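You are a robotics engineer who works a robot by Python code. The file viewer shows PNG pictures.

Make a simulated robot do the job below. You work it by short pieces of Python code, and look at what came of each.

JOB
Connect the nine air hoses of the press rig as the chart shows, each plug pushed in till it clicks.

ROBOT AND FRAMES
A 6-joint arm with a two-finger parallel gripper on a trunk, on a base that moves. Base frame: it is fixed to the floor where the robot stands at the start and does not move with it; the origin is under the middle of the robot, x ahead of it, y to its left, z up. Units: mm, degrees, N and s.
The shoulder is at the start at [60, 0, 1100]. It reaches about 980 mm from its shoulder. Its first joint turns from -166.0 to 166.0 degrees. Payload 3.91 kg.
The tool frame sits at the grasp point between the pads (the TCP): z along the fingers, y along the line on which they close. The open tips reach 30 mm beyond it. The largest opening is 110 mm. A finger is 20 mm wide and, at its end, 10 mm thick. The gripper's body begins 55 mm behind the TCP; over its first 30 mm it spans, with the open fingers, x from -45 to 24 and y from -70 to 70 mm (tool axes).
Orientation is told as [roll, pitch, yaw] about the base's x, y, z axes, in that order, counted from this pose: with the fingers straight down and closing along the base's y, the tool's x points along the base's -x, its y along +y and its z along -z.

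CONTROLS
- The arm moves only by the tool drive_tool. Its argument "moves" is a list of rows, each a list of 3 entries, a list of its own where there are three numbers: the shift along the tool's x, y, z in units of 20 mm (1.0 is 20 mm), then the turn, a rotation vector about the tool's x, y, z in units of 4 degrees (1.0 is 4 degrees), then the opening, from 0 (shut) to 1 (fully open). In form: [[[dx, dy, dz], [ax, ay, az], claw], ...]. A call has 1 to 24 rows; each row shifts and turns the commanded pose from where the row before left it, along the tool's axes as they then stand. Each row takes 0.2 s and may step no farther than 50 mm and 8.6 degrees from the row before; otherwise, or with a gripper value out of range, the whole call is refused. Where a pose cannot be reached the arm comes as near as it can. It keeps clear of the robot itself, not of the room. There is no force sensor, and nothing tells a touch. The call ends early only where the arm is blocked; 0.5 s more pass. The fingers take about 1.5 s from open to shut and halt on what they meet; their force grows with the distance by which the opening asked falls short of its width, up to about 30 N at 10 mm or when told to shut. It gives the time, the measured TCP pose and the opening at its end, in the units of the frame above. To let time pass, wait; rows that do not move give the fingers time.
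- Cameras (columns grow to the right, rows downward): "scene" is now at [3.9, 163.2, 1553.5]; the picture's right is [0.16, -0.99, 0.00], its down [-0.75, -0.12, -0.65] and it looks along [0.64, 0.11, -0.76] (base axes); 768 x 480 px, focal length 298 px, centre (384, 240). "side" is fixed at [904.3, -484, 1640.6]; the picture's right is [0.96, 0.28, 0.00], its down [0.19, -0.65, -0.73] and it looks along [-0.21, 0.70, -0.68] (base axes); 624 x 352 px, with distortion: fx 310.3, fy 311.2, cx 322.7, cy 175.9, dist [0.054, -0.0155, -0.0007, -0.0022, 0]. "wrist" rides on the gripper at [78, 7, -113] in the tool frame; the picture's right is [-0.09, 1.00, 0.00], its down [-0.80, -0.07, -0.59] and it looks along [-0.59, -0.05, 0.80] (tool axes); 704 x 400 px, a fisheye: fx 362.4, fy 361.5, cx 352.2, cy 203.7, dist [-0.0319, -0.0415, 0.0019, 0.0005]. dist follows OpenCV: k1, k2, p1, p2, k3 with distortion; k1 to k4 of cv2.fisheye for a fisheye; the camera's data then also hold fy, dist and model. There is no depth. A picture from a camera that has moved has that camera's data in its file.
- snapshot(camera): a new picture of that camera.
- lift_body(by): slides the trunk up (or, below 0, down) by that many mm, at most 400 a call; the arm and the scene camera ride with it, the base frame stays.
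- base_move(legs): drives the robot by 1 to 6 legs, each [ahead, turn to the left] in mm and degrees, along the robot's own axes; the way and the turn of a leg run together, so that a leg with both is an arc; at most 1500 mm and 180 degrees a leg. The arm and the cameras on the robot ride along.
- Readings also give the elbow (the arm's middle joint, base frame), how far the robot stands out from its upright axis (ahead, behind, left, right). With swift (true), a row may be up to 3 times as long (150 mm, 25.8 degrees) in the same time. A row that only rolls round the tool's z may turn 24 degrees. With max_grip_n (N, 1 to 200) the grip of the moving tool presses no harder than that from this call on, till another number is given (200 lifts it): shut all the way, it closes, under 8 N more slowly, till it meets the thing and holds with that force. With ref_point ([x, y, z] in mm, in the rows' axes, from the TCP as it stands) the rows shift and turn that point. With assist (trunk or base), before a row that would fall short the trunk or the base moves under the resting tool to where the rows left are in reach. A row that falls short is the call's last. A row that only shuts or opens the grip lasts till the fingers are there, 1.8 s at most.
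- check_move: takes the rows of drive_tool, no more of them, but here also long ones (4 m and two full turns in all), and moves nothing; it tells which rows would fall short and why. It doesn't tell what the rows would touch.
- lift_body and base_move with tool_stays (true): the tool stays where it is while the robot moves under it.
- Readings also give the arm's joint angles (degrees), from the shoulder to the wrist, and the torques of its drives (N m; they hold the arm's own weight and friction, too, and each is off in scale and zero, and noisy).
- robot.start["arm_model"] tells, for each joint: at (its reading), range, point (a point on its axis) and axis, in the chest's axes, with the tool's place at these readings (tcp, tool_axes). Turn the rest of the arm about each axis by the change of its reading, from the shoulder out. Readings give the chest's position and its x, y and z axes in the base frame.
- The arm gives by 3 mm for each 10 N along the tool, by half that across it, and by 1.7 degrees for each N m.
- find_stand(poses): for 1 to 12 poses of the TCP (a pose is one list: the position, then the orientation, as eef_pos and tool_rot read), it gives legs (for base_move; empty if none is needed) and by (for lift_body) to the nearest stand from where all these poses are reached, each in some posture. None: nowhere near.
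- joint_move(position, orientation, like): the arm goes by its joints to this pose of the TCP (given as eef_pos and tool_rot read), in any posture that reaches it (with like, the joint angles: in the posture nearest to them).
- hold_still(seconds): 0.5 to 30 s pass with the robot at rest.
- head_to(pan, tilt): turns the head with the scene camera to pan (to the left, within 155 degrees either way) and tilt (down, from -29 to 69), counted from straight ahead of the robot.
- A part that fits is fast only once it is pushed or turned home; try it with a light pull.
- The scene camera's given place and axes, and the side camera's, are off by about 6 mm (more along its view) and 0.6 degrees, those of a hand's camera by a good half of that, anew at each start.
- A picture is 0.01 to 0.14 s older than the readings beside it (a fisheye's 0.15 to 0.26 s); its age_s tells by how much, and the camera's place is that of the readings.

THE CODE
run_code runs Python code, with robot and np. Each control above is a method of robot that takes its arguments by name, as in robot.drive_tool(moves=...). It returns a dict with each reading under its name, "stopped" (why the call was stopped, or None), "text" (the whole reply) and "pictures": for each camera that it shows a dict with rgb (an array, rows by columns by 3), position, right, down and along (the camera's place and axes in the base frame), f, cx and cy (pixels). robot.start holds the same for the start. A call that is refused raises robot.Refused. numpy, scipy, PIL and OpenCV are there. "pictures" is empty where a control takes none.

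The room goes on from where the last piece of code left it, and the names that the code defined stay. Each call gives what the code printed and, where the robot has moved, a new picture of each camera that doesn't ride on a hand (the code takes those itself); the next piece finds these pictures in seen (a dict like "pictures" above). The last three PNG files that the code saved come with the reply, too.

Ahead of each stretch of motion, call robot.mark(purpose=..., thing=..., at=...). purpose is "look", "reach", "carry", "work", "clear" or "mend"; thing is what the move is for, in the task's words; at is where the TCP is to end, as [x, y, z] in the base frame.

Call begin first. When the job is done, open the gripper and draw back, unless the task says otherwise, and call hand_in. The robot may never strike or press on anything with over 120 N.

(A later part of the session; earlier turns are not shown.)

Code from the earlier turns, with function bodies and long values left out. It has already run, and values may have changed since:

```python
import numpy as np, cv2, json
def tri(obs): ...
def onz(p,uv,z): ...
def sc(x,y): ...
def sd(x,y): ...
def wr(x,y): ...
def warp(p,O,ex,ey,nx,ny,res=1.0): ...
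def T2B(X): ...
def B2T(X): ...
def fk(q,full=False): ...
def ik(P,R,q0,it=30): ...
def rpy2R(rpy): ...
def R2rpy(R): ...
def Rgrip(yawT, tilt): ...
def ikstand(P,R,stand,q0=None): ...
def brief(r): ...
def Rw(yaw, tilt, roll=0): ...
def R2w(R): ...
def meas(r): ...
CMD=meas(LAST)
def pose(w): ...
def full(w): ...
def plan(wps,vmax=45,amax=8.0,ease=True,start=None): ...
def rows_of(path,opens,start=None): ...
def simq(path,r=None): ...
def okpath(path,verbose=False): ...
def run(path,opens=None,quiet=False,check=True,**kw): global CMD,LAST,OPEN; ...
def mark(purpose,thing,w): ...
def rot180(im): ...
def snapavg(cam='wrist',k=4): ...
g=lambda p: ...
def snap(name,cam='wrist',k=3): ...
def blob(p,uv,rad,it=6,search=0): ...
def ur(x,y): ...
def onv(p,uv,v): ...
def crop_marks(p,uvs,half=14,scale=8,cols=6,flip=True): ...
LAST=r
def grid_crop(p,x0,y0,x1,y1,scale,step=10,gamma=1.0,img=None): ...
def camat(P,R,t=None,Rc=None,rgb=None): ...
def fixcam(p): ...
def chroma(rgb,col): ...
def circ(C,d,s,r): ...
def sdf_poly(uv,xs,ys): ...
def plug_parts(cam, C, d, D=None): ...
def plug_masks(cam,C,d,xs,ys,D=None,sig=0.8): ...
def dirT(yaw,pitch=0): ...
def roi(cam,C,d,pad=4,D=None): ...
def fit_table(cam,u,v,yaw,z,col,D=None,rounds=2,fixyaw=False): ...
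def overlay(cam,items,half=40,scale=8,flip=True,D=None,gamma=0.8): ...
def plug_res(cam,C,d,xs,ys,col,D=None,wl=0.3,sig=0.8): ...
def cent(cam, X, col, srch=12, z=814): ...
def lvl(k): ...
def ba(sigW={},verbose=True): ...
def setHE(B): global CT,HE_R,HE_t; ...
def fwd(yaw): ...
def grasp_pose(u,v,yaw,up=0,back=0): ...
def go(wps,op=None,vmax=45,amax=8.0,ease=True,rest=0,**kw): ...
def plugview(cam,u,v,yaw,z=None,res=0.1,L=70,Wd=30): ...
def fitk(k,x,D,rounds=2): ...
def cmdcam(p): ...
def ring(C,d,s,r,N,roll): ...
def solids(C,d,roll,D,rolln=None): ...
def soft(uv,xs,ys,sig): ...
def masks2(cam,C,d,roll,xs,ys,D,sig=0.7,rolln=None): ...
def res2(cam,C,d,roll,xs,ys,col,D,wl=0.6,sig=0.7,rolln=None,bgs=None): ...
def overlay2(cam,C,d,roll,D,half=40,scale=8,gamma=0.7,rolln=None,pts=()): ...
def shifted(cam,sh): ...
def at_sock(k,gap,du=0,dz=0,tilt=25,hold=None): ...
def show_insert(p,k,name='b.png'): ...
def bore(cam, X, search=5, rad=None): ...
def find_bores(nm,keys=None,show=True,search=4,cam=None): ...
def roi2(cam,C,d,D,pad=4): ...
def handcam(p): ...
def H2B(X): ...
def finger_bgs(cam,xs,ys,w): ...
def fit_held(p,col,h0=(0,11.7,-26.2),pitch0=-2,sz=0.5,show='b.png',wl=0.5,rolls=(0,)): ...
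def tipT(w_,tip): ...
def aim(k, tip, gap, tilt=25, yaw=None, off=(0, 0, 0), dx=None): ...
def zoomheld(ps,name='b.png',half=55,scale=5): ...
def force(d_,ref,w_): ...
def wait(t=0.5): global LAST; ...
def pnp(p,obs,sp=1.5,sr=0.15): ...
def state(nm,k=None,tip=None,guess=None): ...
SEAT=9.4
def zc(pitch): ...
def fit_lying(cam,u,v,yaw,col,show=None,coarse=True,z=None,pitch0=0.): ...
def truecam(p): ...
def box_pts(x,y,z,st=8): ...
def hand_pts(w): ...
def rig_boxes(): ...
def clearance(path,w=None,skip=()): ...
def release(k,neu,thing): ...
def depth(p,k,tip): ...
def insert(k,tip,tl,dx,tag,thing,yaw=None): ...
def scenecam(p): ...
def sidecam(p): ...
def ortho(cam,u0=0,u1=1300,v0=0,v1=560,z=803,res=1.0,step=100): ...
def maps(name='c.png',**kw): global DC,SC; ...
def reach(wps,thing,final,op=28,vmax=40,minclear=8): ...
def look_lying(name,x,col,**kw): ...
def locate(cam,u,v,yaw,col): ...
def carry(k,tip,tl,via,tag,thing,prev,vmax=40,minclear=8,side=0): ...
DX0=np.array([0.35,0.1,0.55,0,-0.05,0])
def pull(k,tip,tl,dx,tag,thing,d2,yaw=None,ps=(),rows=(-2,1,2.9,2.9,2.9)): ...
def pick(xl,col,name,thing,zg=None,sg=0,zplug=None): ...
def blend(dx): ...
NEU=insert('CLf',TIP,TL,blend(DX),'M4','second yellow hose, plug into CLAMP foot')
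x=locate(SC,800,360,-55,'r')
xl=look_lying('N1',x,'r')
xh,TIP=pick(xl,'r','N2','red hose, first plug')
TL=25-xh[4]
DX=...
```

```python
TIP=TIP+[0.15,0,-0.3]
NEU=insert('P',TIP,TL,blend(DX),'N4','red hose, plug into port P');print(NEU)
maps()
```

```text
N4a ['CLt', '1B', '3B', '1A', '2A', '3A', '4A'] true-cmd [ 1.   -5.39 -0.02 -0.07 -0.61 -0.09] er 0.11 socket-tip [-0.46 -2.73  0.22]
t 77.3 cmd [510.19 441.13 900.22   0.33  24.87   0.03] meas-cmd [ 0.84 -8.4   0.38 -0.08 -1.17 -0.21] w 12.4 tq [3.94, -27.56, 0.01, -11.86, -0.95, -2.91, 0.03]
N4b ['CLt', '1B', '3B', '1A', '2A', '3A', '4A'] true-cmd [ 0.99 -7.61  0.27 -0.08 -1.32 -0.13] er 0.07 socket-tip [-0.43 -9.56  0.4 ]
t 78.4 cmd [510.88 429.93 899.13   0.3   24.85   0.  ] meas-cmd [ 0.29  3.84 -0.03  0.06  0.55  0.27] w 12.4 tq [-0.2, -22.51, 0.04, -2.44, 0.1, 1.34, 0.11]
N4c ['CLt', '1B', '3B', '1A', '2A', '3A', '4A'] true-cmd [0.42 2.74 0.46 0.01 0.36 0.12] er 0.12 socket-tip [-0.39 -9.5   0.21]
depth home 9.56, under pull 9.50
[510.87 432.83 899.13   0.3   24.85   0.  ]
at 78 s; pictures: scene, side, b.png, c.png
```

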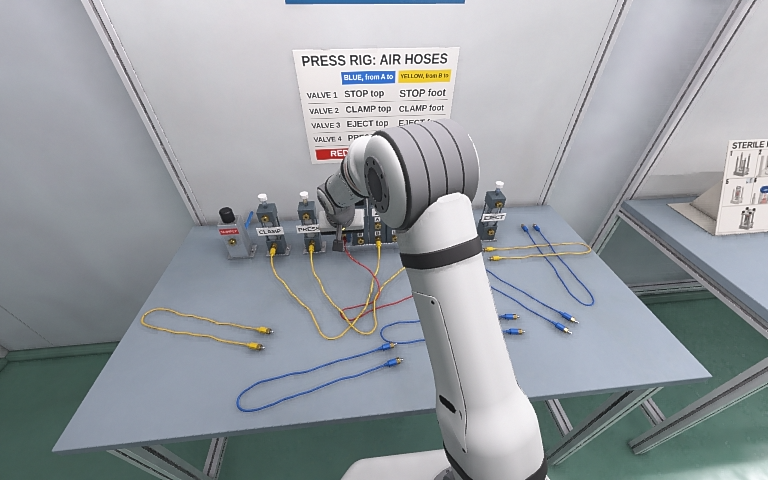

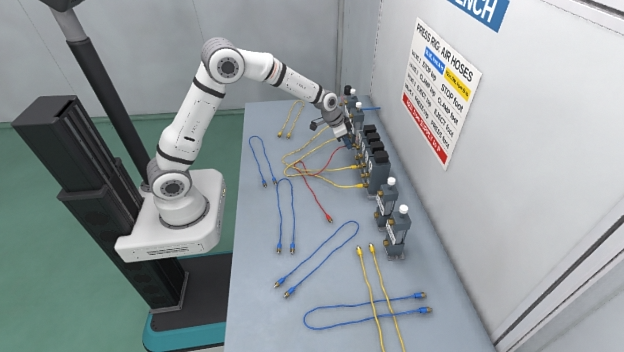

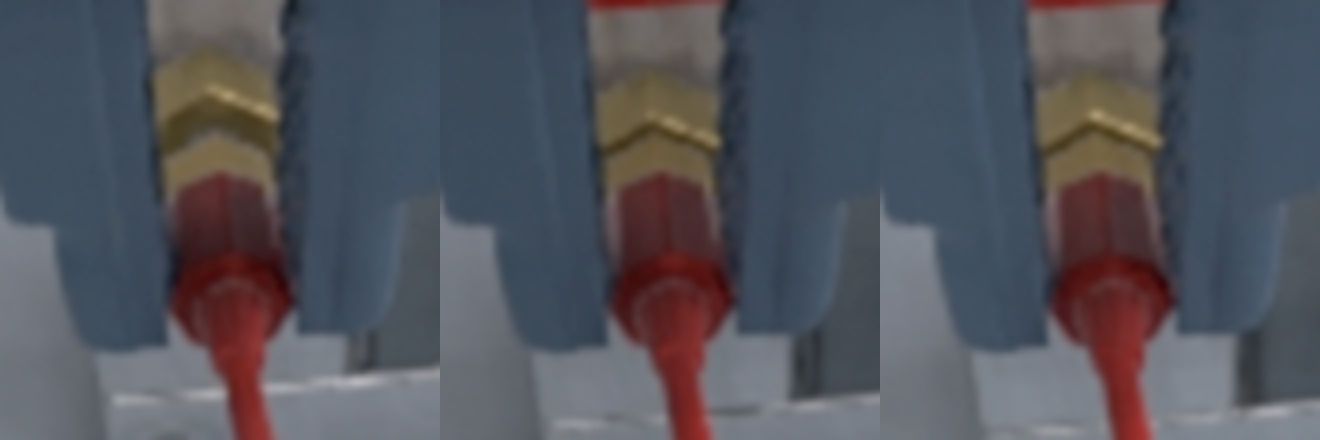

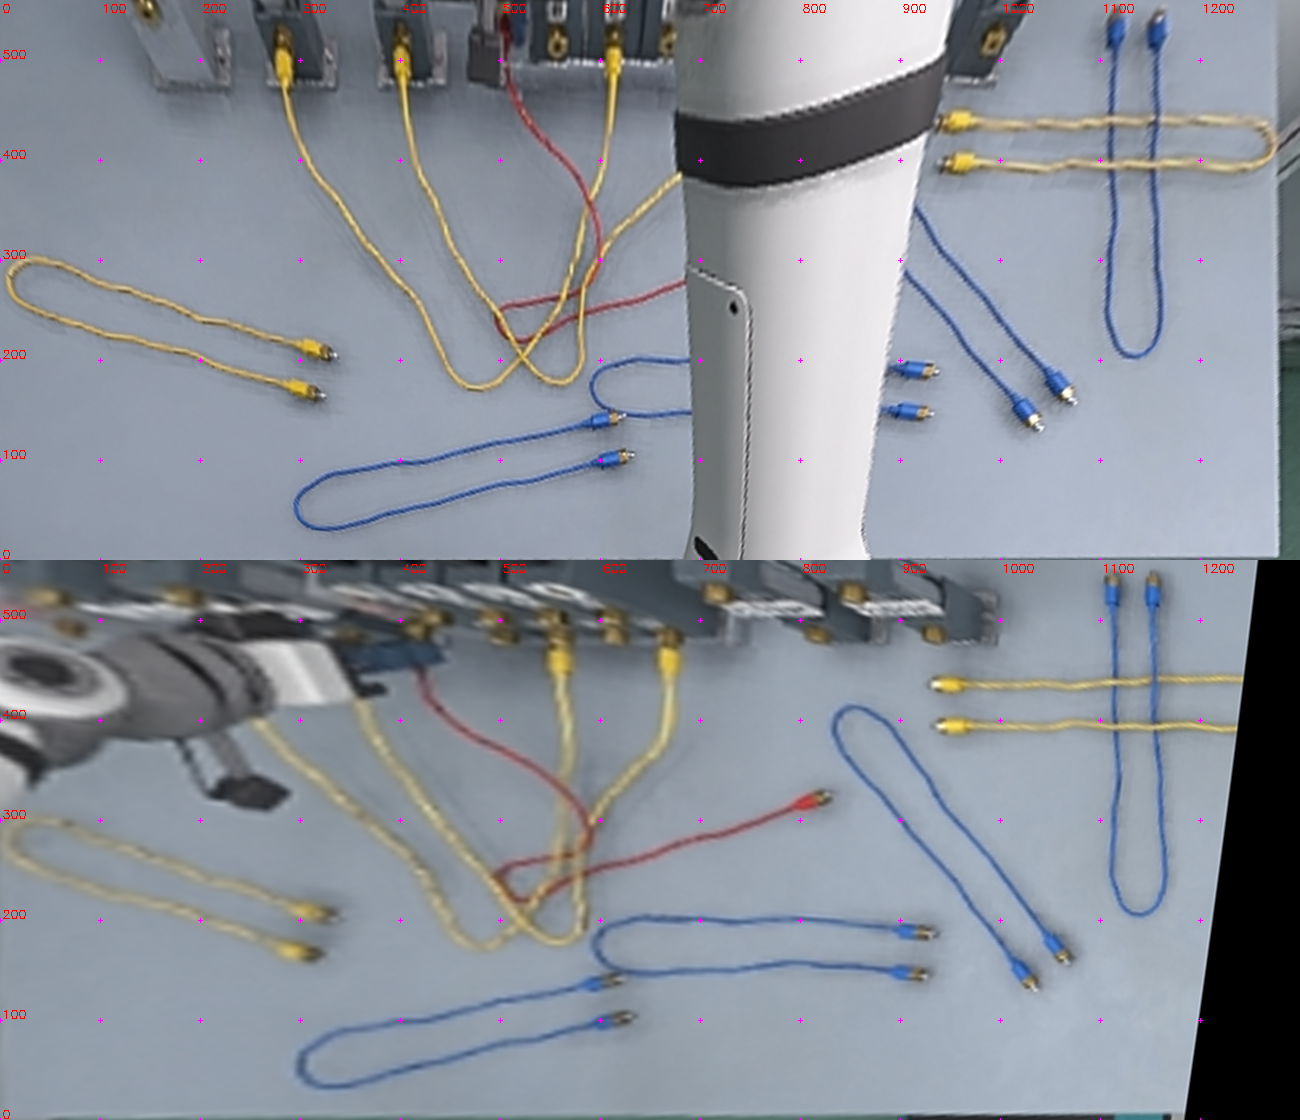

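```python
x=np.array([812.5,319.5,-68.])
release('P',NEU,'red hose, plug in port P')
reach([NEU+[0,-16,26,0,0,0],[660,345,930,-36,25],grasp_pose(*x,up=28,back=8)],'red hose, second plug',grasp_pose(*x),vmax=45)
xl=look_lying('O1',x,'r')
```

```text
clear ([('plugP', 25.8), ('1A', 45.5), ('P', 47.9)], 28.6) rows 12
t 82.4 cmd [794.33 312.16 859.   -68.    25.     0.  ] meas-cmd [-0.1  -0.43  2.   -0.03  0.2   0.09] w 28.6 tq [-0.53, -18.72, 0.0, -4.28, -0.24, 0.01, 0.02]
O1 [] true-cmd [-0.1  -0.43  2.   -0.03  0.2   0.09] er 9.00 
lying [811.72 318.55 -70.45  -0.    -0.64  -4.61] rms 9.8
at 82 s; pictures: scene, side, b.png, a.png
```

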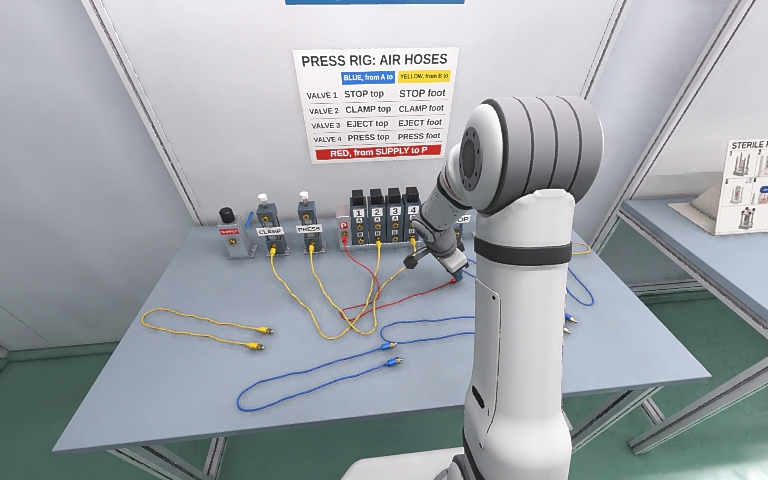

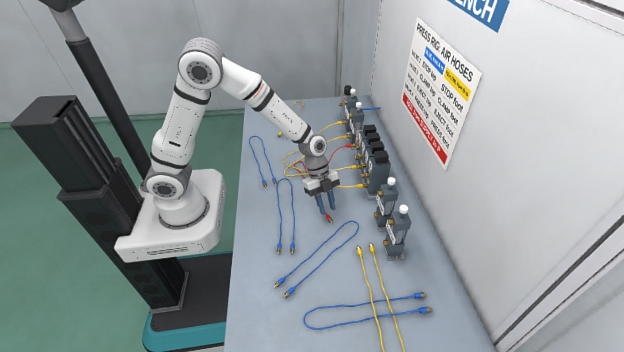

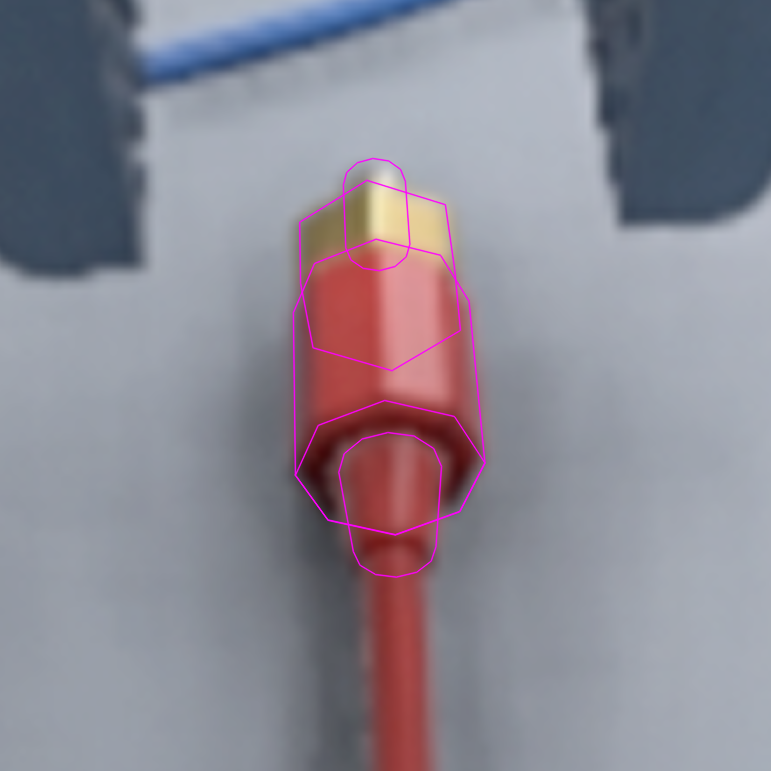

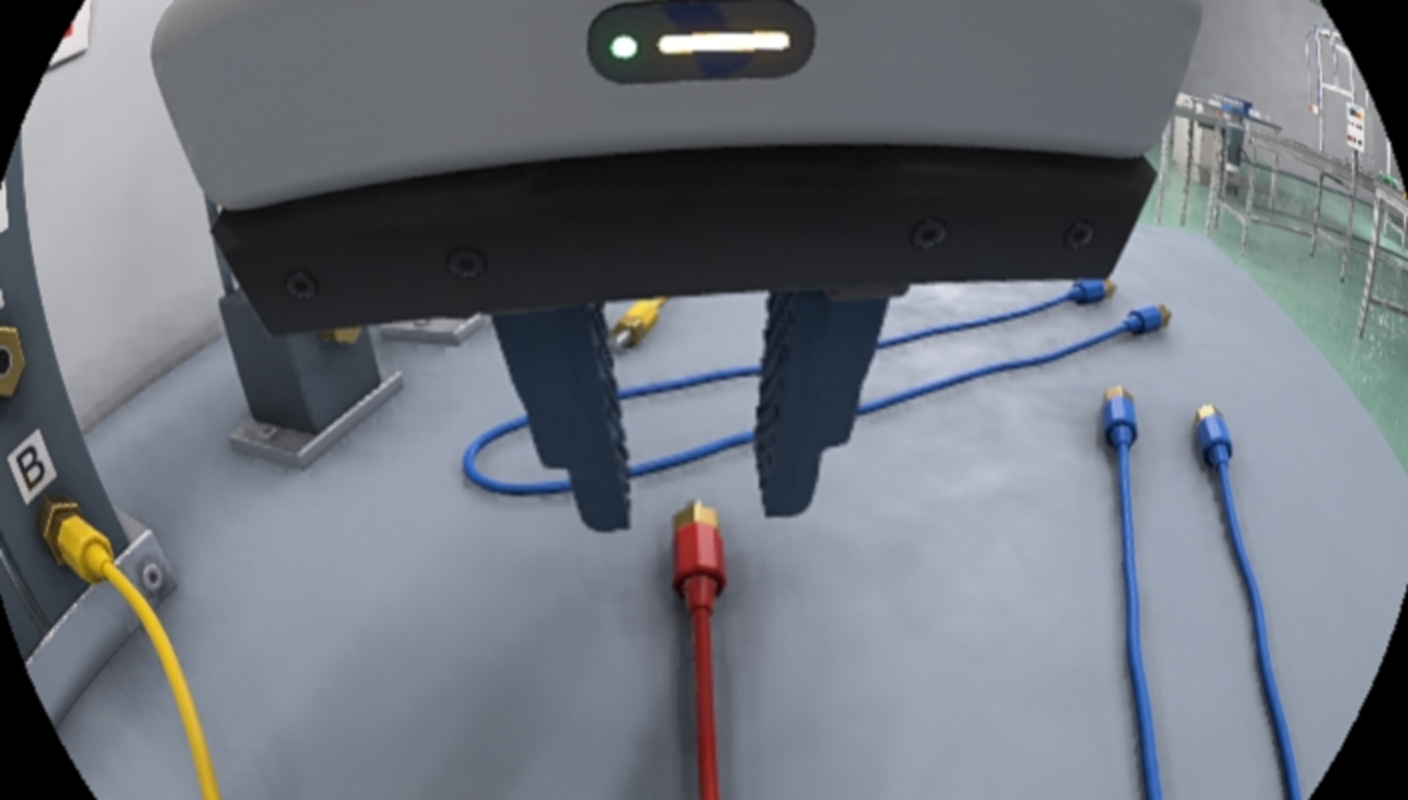

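```python
xh,TIP=pick(xl,'r','O2','red hose, second plug');TL=25-xh[4]
if LAST['gripper_width']>11 and abs(xh[4])<9:
    mark('carry','red hose, plug to SUPPLY',aim('SUP',TIP,0,TL))
    wps=[CMD+[0,0,60,2,0,0],[730,310,1010,-45,25],[540,315,1010,-15,25],[370,340,965,0,25]]
    print(clearance(plan(wps,40)[1:]))
    go(wps,vmax=40)
    maps()
```

```text
clear ([('plug4B', 66.6), ('4A', 95.4), ('STlab', 96.6)], 0.6)
t 84.4 cmd [800.44 314.57 831.   -70.45  25.     0.  ] meas-cmd [-1.28  1.3  -0.4   0.08  0.2   0.  ] w 12.4 tq [-0.67, -20.15, 0.03, -3.96, -0.17, 0.11, -0.02]
O2 [] true-cmd [-1.28  1.3  -0.4   0.08  0.2   0.  ] er 9.00 
held: C [  0.17  12.39 -26.04] yaw,pitch [-0.41 -2.01] roll [-4.16 -5.09] tip [  0.35  37.88 -26.93] rms 9.4
range shifts -0.4 -0.2 tip [  0.5   37.55 -26.7 ]
([('plug4B', 98.1), ('4A', 99.8), ('valves', 100.0)], 55.8)
t 88.2 cmd [370. 340. 965.   0.  25.   0.] meas-cmd [ 0.38  1.71  1.8   0.09  0.   -0.09] w 12.3 tq [-0.21, -22.91, 0.06, -5.73, -0.08, -0.34, -0.07]
at 88 s; pictures: scene, side, b.png, c.png
```

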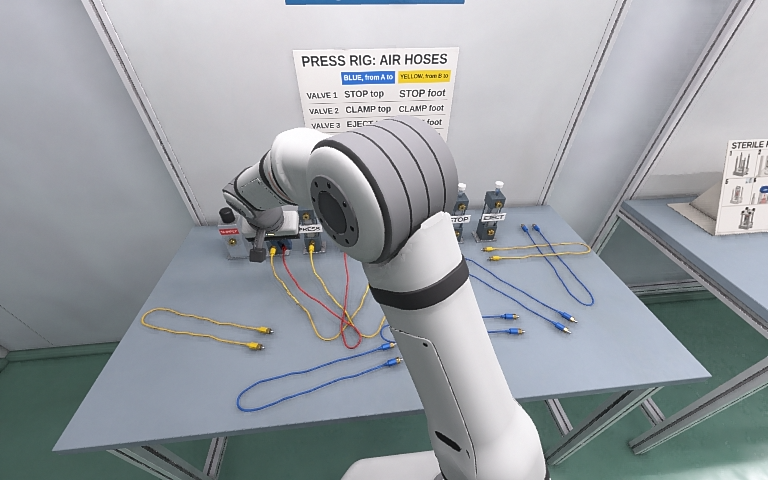

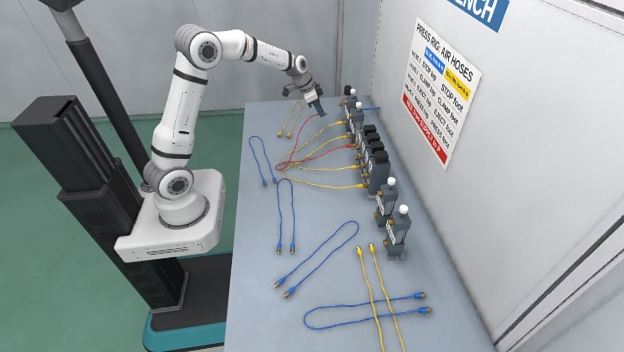

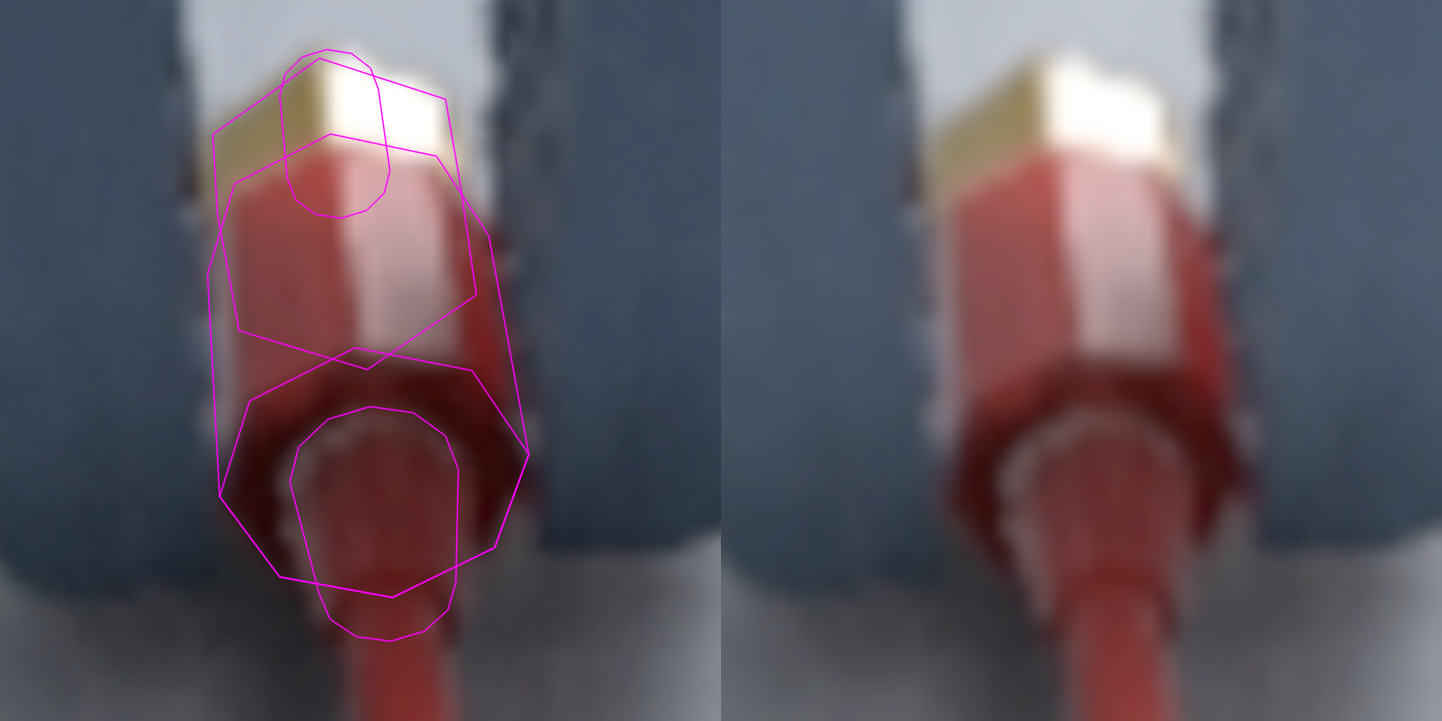

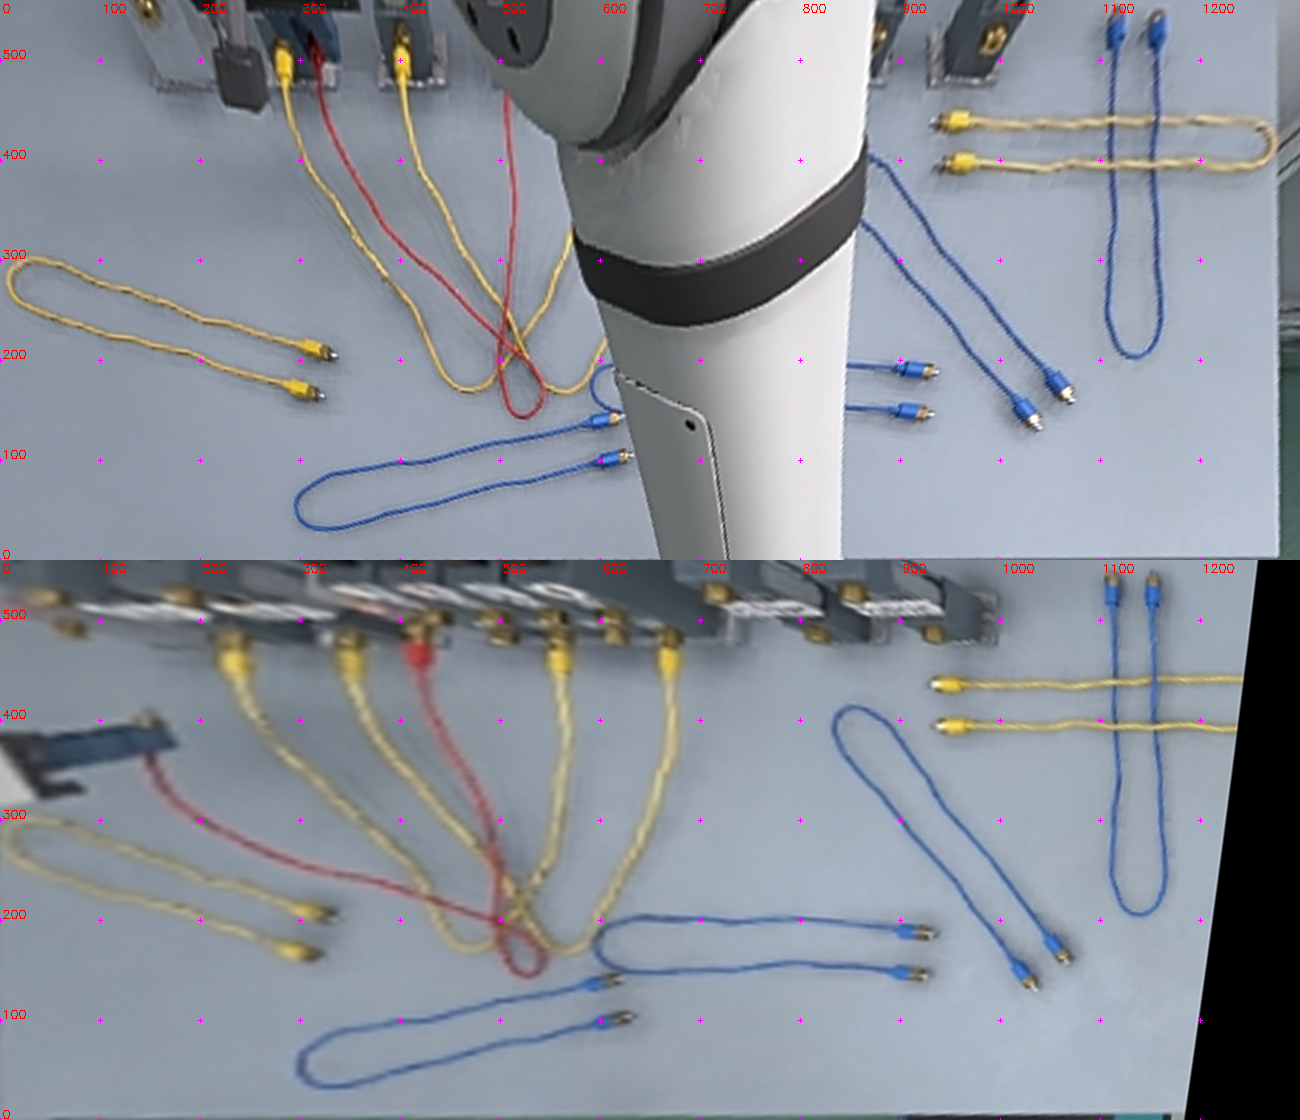

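```python
TL=26;TIP=np.array([0.7,37.7,-26.8])
DX=carry('SUP',TIP,TL,[[250,365,935,0,25.5]],'O3','red hose, plug to SUPPLY','O2',side=8,vmax=35)
```

```text
clear ([('SUP', 23.0), ('SUlab', 29.4), ('SU', 32.0)], 69.0) seated ([('SUP', 6.6), ('SUlab', 13.6), ('SU', 15.6)], 69.0) rows 8
t 90.3 cmd [192.45 414.54 899.34   0.3   26.     0.  ] meas-cmd [-0.55  0.64 -1.04  0.02  0.2   0.18] w 12.3 tq [-0.72, -32.66, -0.04, -6.13, -0.29, -0.34, 0.05]
O3 ['PRt', '1B'] true-cmd [ 0.7   0.25 -2.16 -0.06  0.18 -0.03] er 0.06 socket-tip [-0.79  6.67  2.04]
bore seen-expected [ 0.07 -0.32]
at 90 s; pictures: scene, side, a.png, c.png
```

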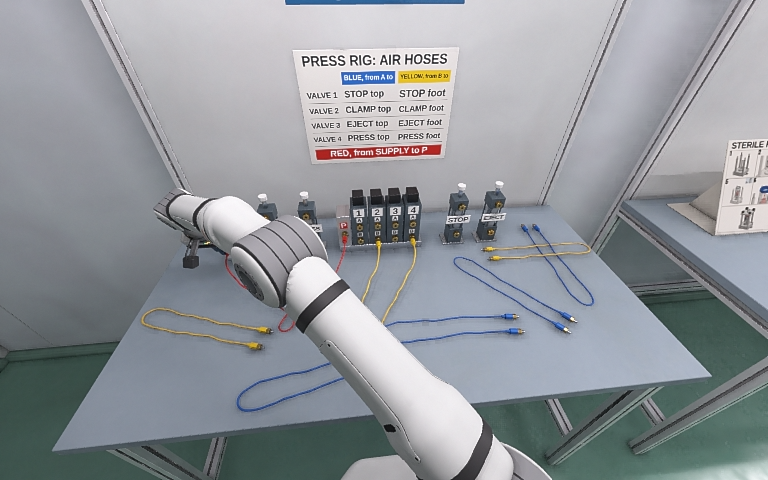

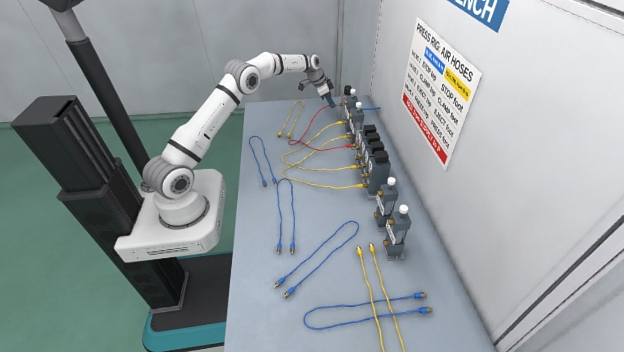

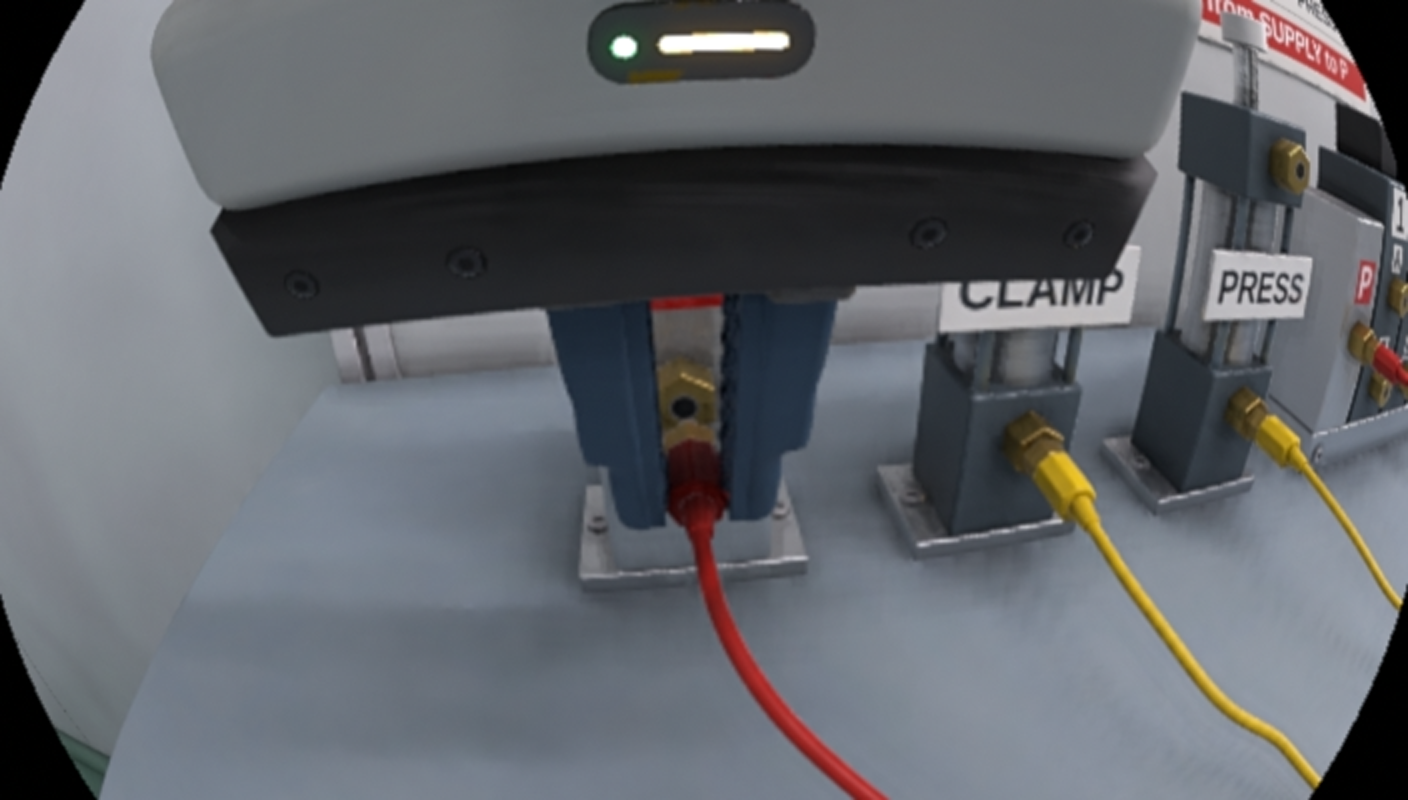

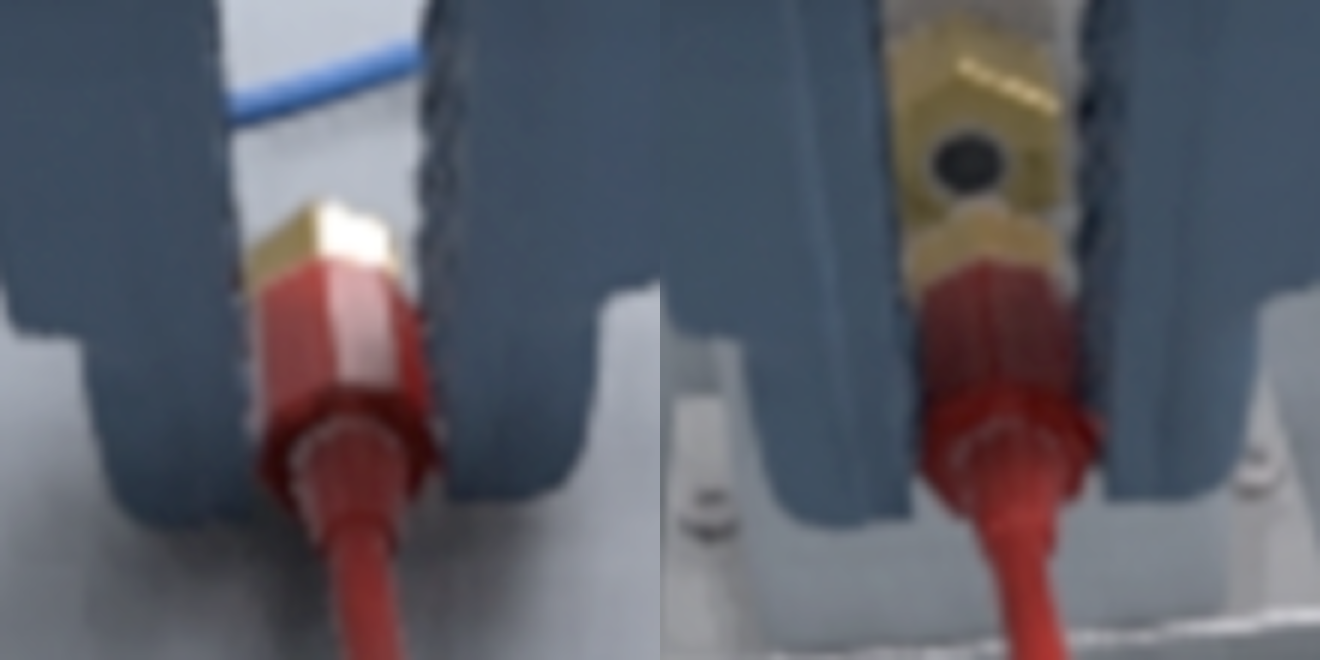

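```python
dx=0.45*DX+0.55*DX0
print(okpath([aim('SUP',TIP,-SEAT-8,TL,dx=dx)],True))
NEU=insert('SUP',TIP,TL,dx,'O4','red hose, plug into SUPPLY');print(NEU)
maps()
```

```text
rows 1 qmin [-44.13  59.44  43.44 -20.62  59.47  51.69] qmax [-44.13  59.44  43.44 -20.62  59.47  51.69] dq [1.37 4.24 8.96 1.78 4.07 3.71] err 0.0
True
O4a ['PRt'] true-cmd [ 0.84 -4.46 -0.49 -0.12 -0.04  0.08] er 0.01 socket-tip [-0.31 -3.33 -0.12]
t 92.5 cmd [191.82 438.77 900.01   0.33  25.95   0.01] meas-cmd [ 0.59 -8.36 -0.41  0.   -0.85 -0.01] w 12.3 tq [7.92, -34.79, 0.02, -9.79, -2.04, -2.62, -0.02]
O4b ['PRt'] true-cmd [ 0.63 -8.32  0.26  0.01 -0.84 -0.07] er 0.01 socket-tip [-0.04 -8.5  -0.34]
t 93.6 cmd [192.07 427.04 899.13   0.3   26.05   0.  ] meas-cmd [-0.34  3.57  0.47  0.16  0.65  0.27] w 12.3 tq [-1.7, -30.21, 0.12, -4.29, 0.23, 0.99, 0.09]
O4c ['PRt'] true-cmd [0.22 2.64 0.09 0.08 0.66 0.31] er 0.01 socket-tip [ 0.32 -8.47 -0.35]
depth home 8.50, under pull 8.47
[192.06 429.94 899.13   0.3   26.05   0.  ]
at 94 s; pictures: scene, side, b.png, c.png
```

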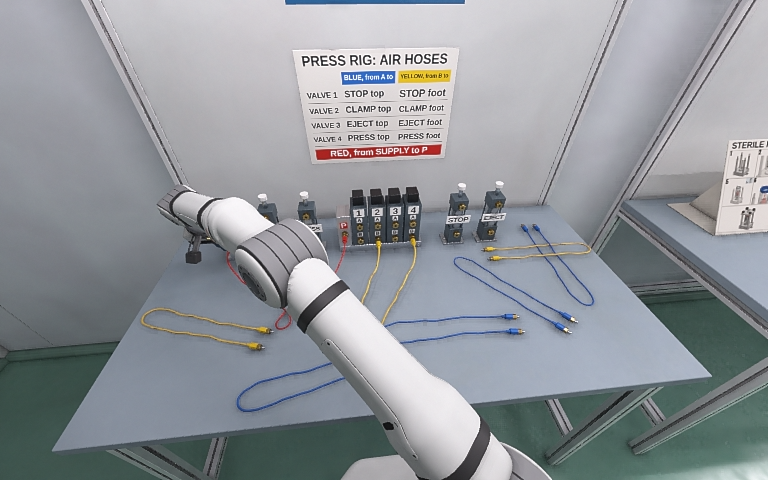

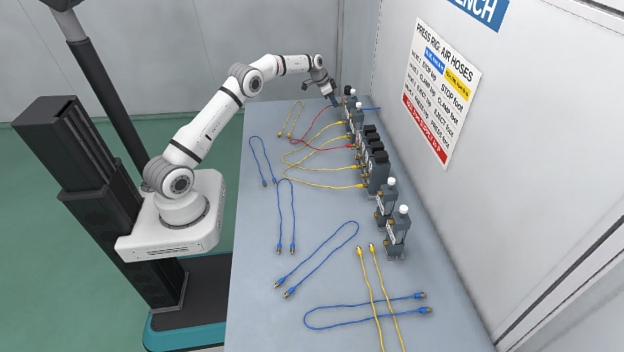

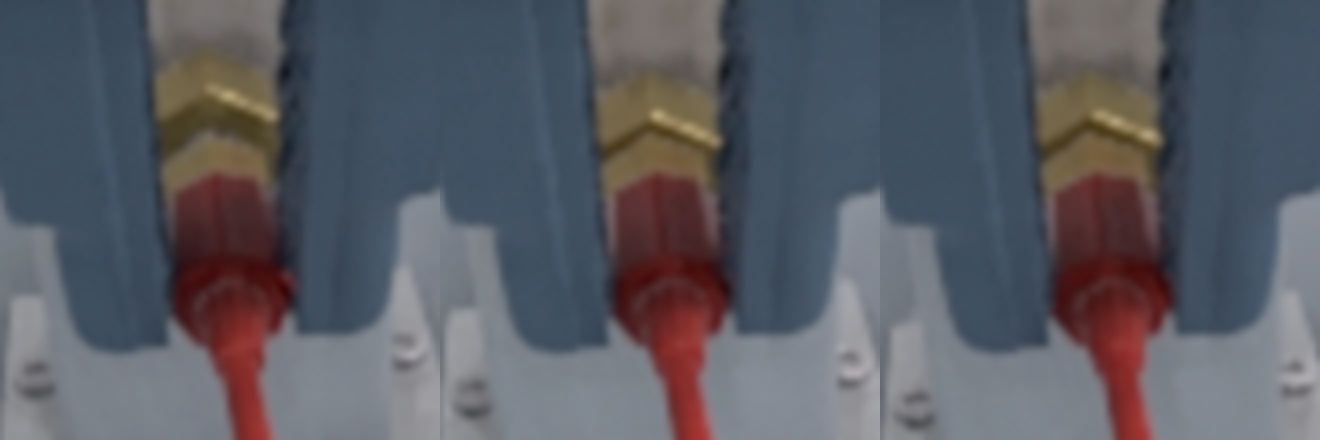

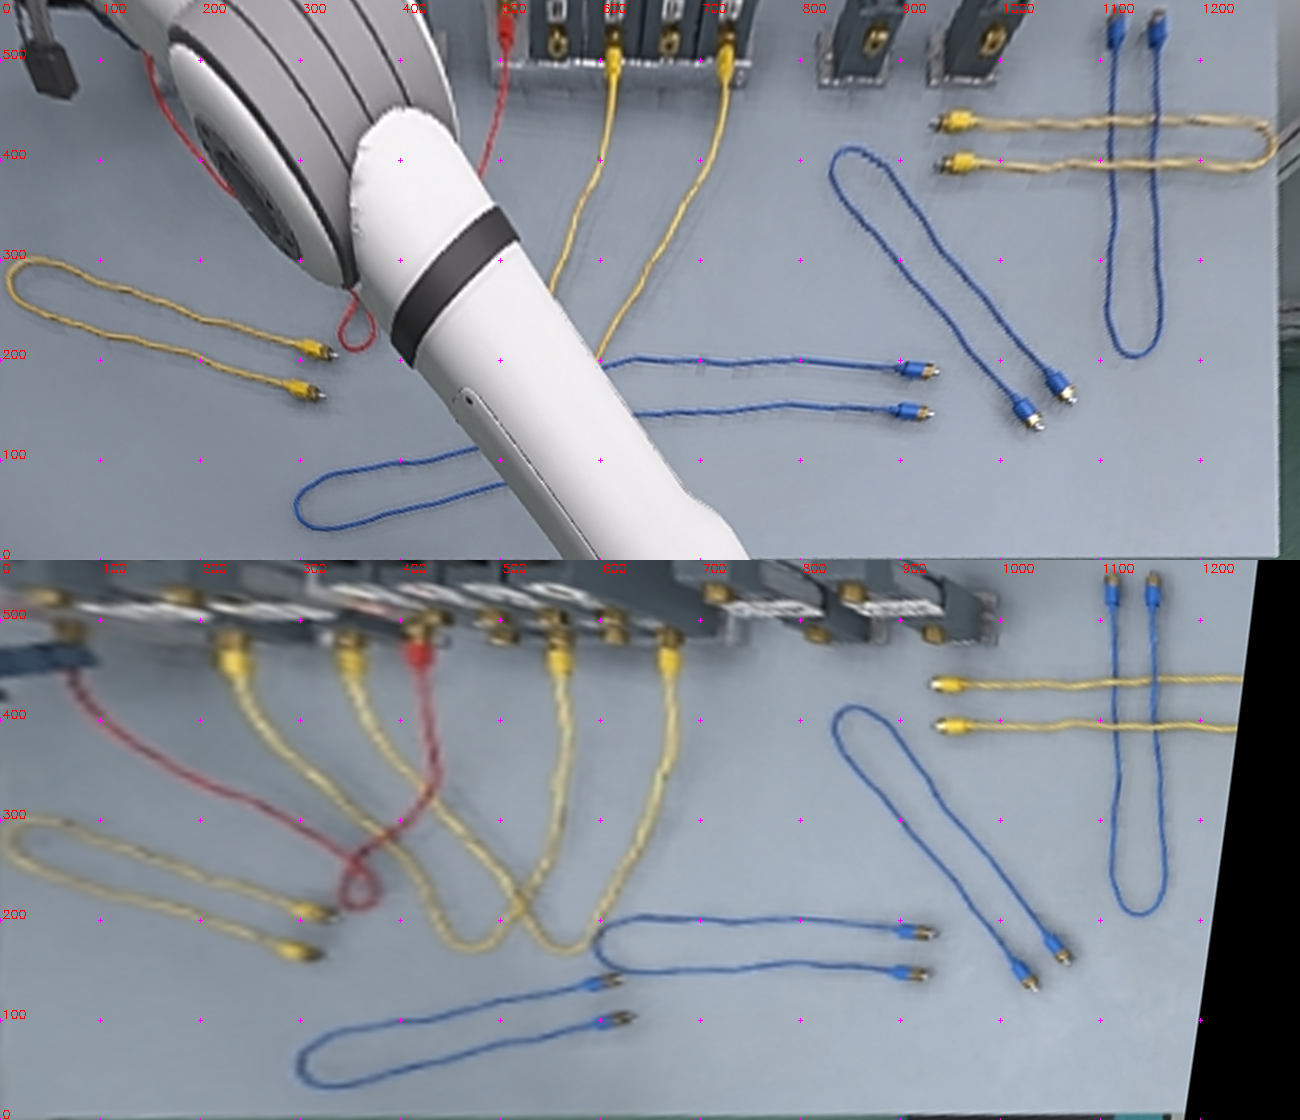

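```python
x=np.array([314.5,209.0,-104.])
release('SUP',NEU,'red hose, plug in SUPPLY')
reach([NEU+[0,-16,26,0,0,0],[240,320,930,-45,25],grasp_pose(*x,up=28,back=8)],'third yellow hose, first plug',grasp_pose(*x),vmax=45)
xl=look_lying('P1',x,'y')
```

```text
clear ([('plugSUP', 28.7), ('SUP', 53.1), ('SUlab', 53.7)], 28.6) rows 16
t 98.0 cmd [ 295.48  213.74  859.   -104.     25.      0.  ] meas-cmd [ 0.52  1.46 -2.7   0.01  0.    0.18] w 28.3 tq [-0.88, -28.0, -0.1, -5.19, -0.07, 0.31, -0.03]
P1 ['1B', '3B', '1A', '2A'] true-cmd [-0.42  3.07 -0.56  0.12 -0.48  0.12] er 0.63 
lying [ 314.76  209.35 -107.4     0.      0.23    8.61] rms 10.5
at 98 s; pictures: scene, side, b.png, a.png
```

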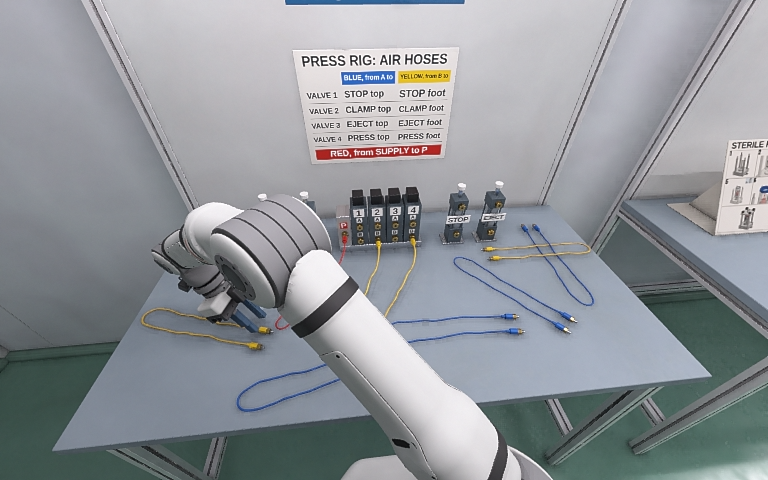

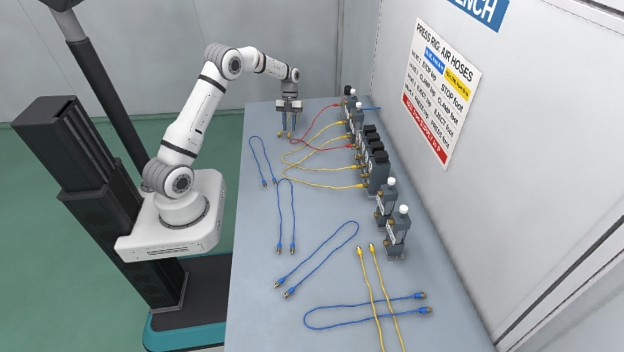

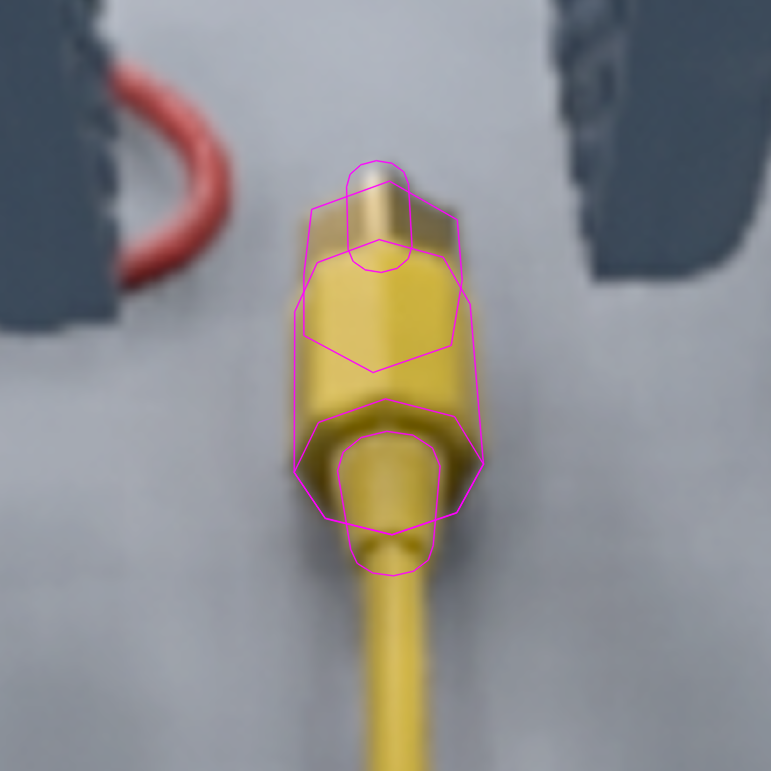

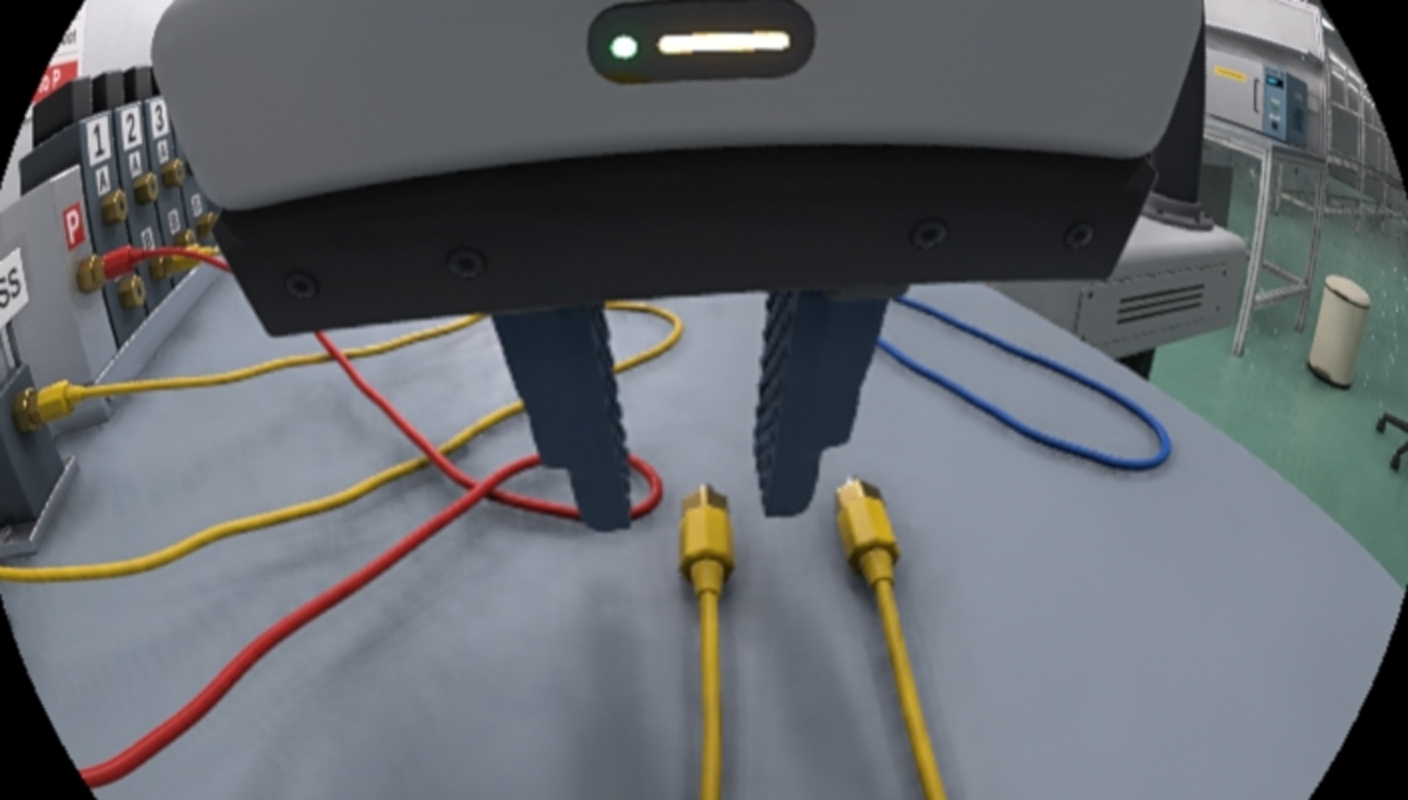

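```python
xh,TIP=pick(xl,'y','P2','third yellow hose, first plug');TL=25-xh[4]
if LAST['gripper_width']>11 and abs(xh[4])<9:
    DX=carry('1B',TIP,TL,[CMD+[6,2,45,4,0,0],[430,270,935,-58,25],[545,350,925,-12,25]],'P3','third yellow hose, plug to valve 1 port B','P2',side=0)
```

```text
clear ([('plugCLf', 135.3), ('plugSUP', 139.9), ('SU', 158.7)], 0.6)
t 100.0 cmd [ 303.35  212.72  831.   -107.4    25.      0.  ] meas-cmd [-0.87  1.76  1.4   0.19 -0.2  -0.09] w 12.6 tq [-0.65, -25.51, -0.11, -4.0, -0.01, 0.08, 0.0]
P2 ['1B', '3B', '1A', '2A'] true-cmd [-0.37  2.05  1.23  0.15 -0.28 -0.06] er 0.13 
held: C [  0.22  14.36 -26.82] yaw,pitch [-0.49  0.23] roll [-0.22  4.12] tip [  0.44  39.86 -26.72] rms 8.7
range shifts -0.0 -2.1 tip [  0.5   39.1  -26.17]
clear ([('plugP', 21.6), ('1B', 24.3), ('plug2B', 33.3)], 42.3) seated ([('1B', 7.9), ('valves', 20.5), ('plugP', 21.5)], 42.3) rows 17
t 103.9 cmd [556.98 415.43 872.68   0.3   24.77   0.  ] meas-cmd [ 0.83  1.37 -2.28  0.03 -0.27  0.  ] w 12.6 tq [-0.81, -23.47, -0.02, -5.07, -0.14, -0.42, 0.03]
P3 ['PRt', '3B', '4A', 'STf', 'STt'] true-cmd [ 0.92  0.92 -2.85  0.06 -0.38 -0.03] er 0.18 socket-tip [-0.93  6.26  3.11]
bore seen-expected [-0.09 -0.2 ]
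at 104 s; pictures: scene, side, b.png, a.png, c.png
```

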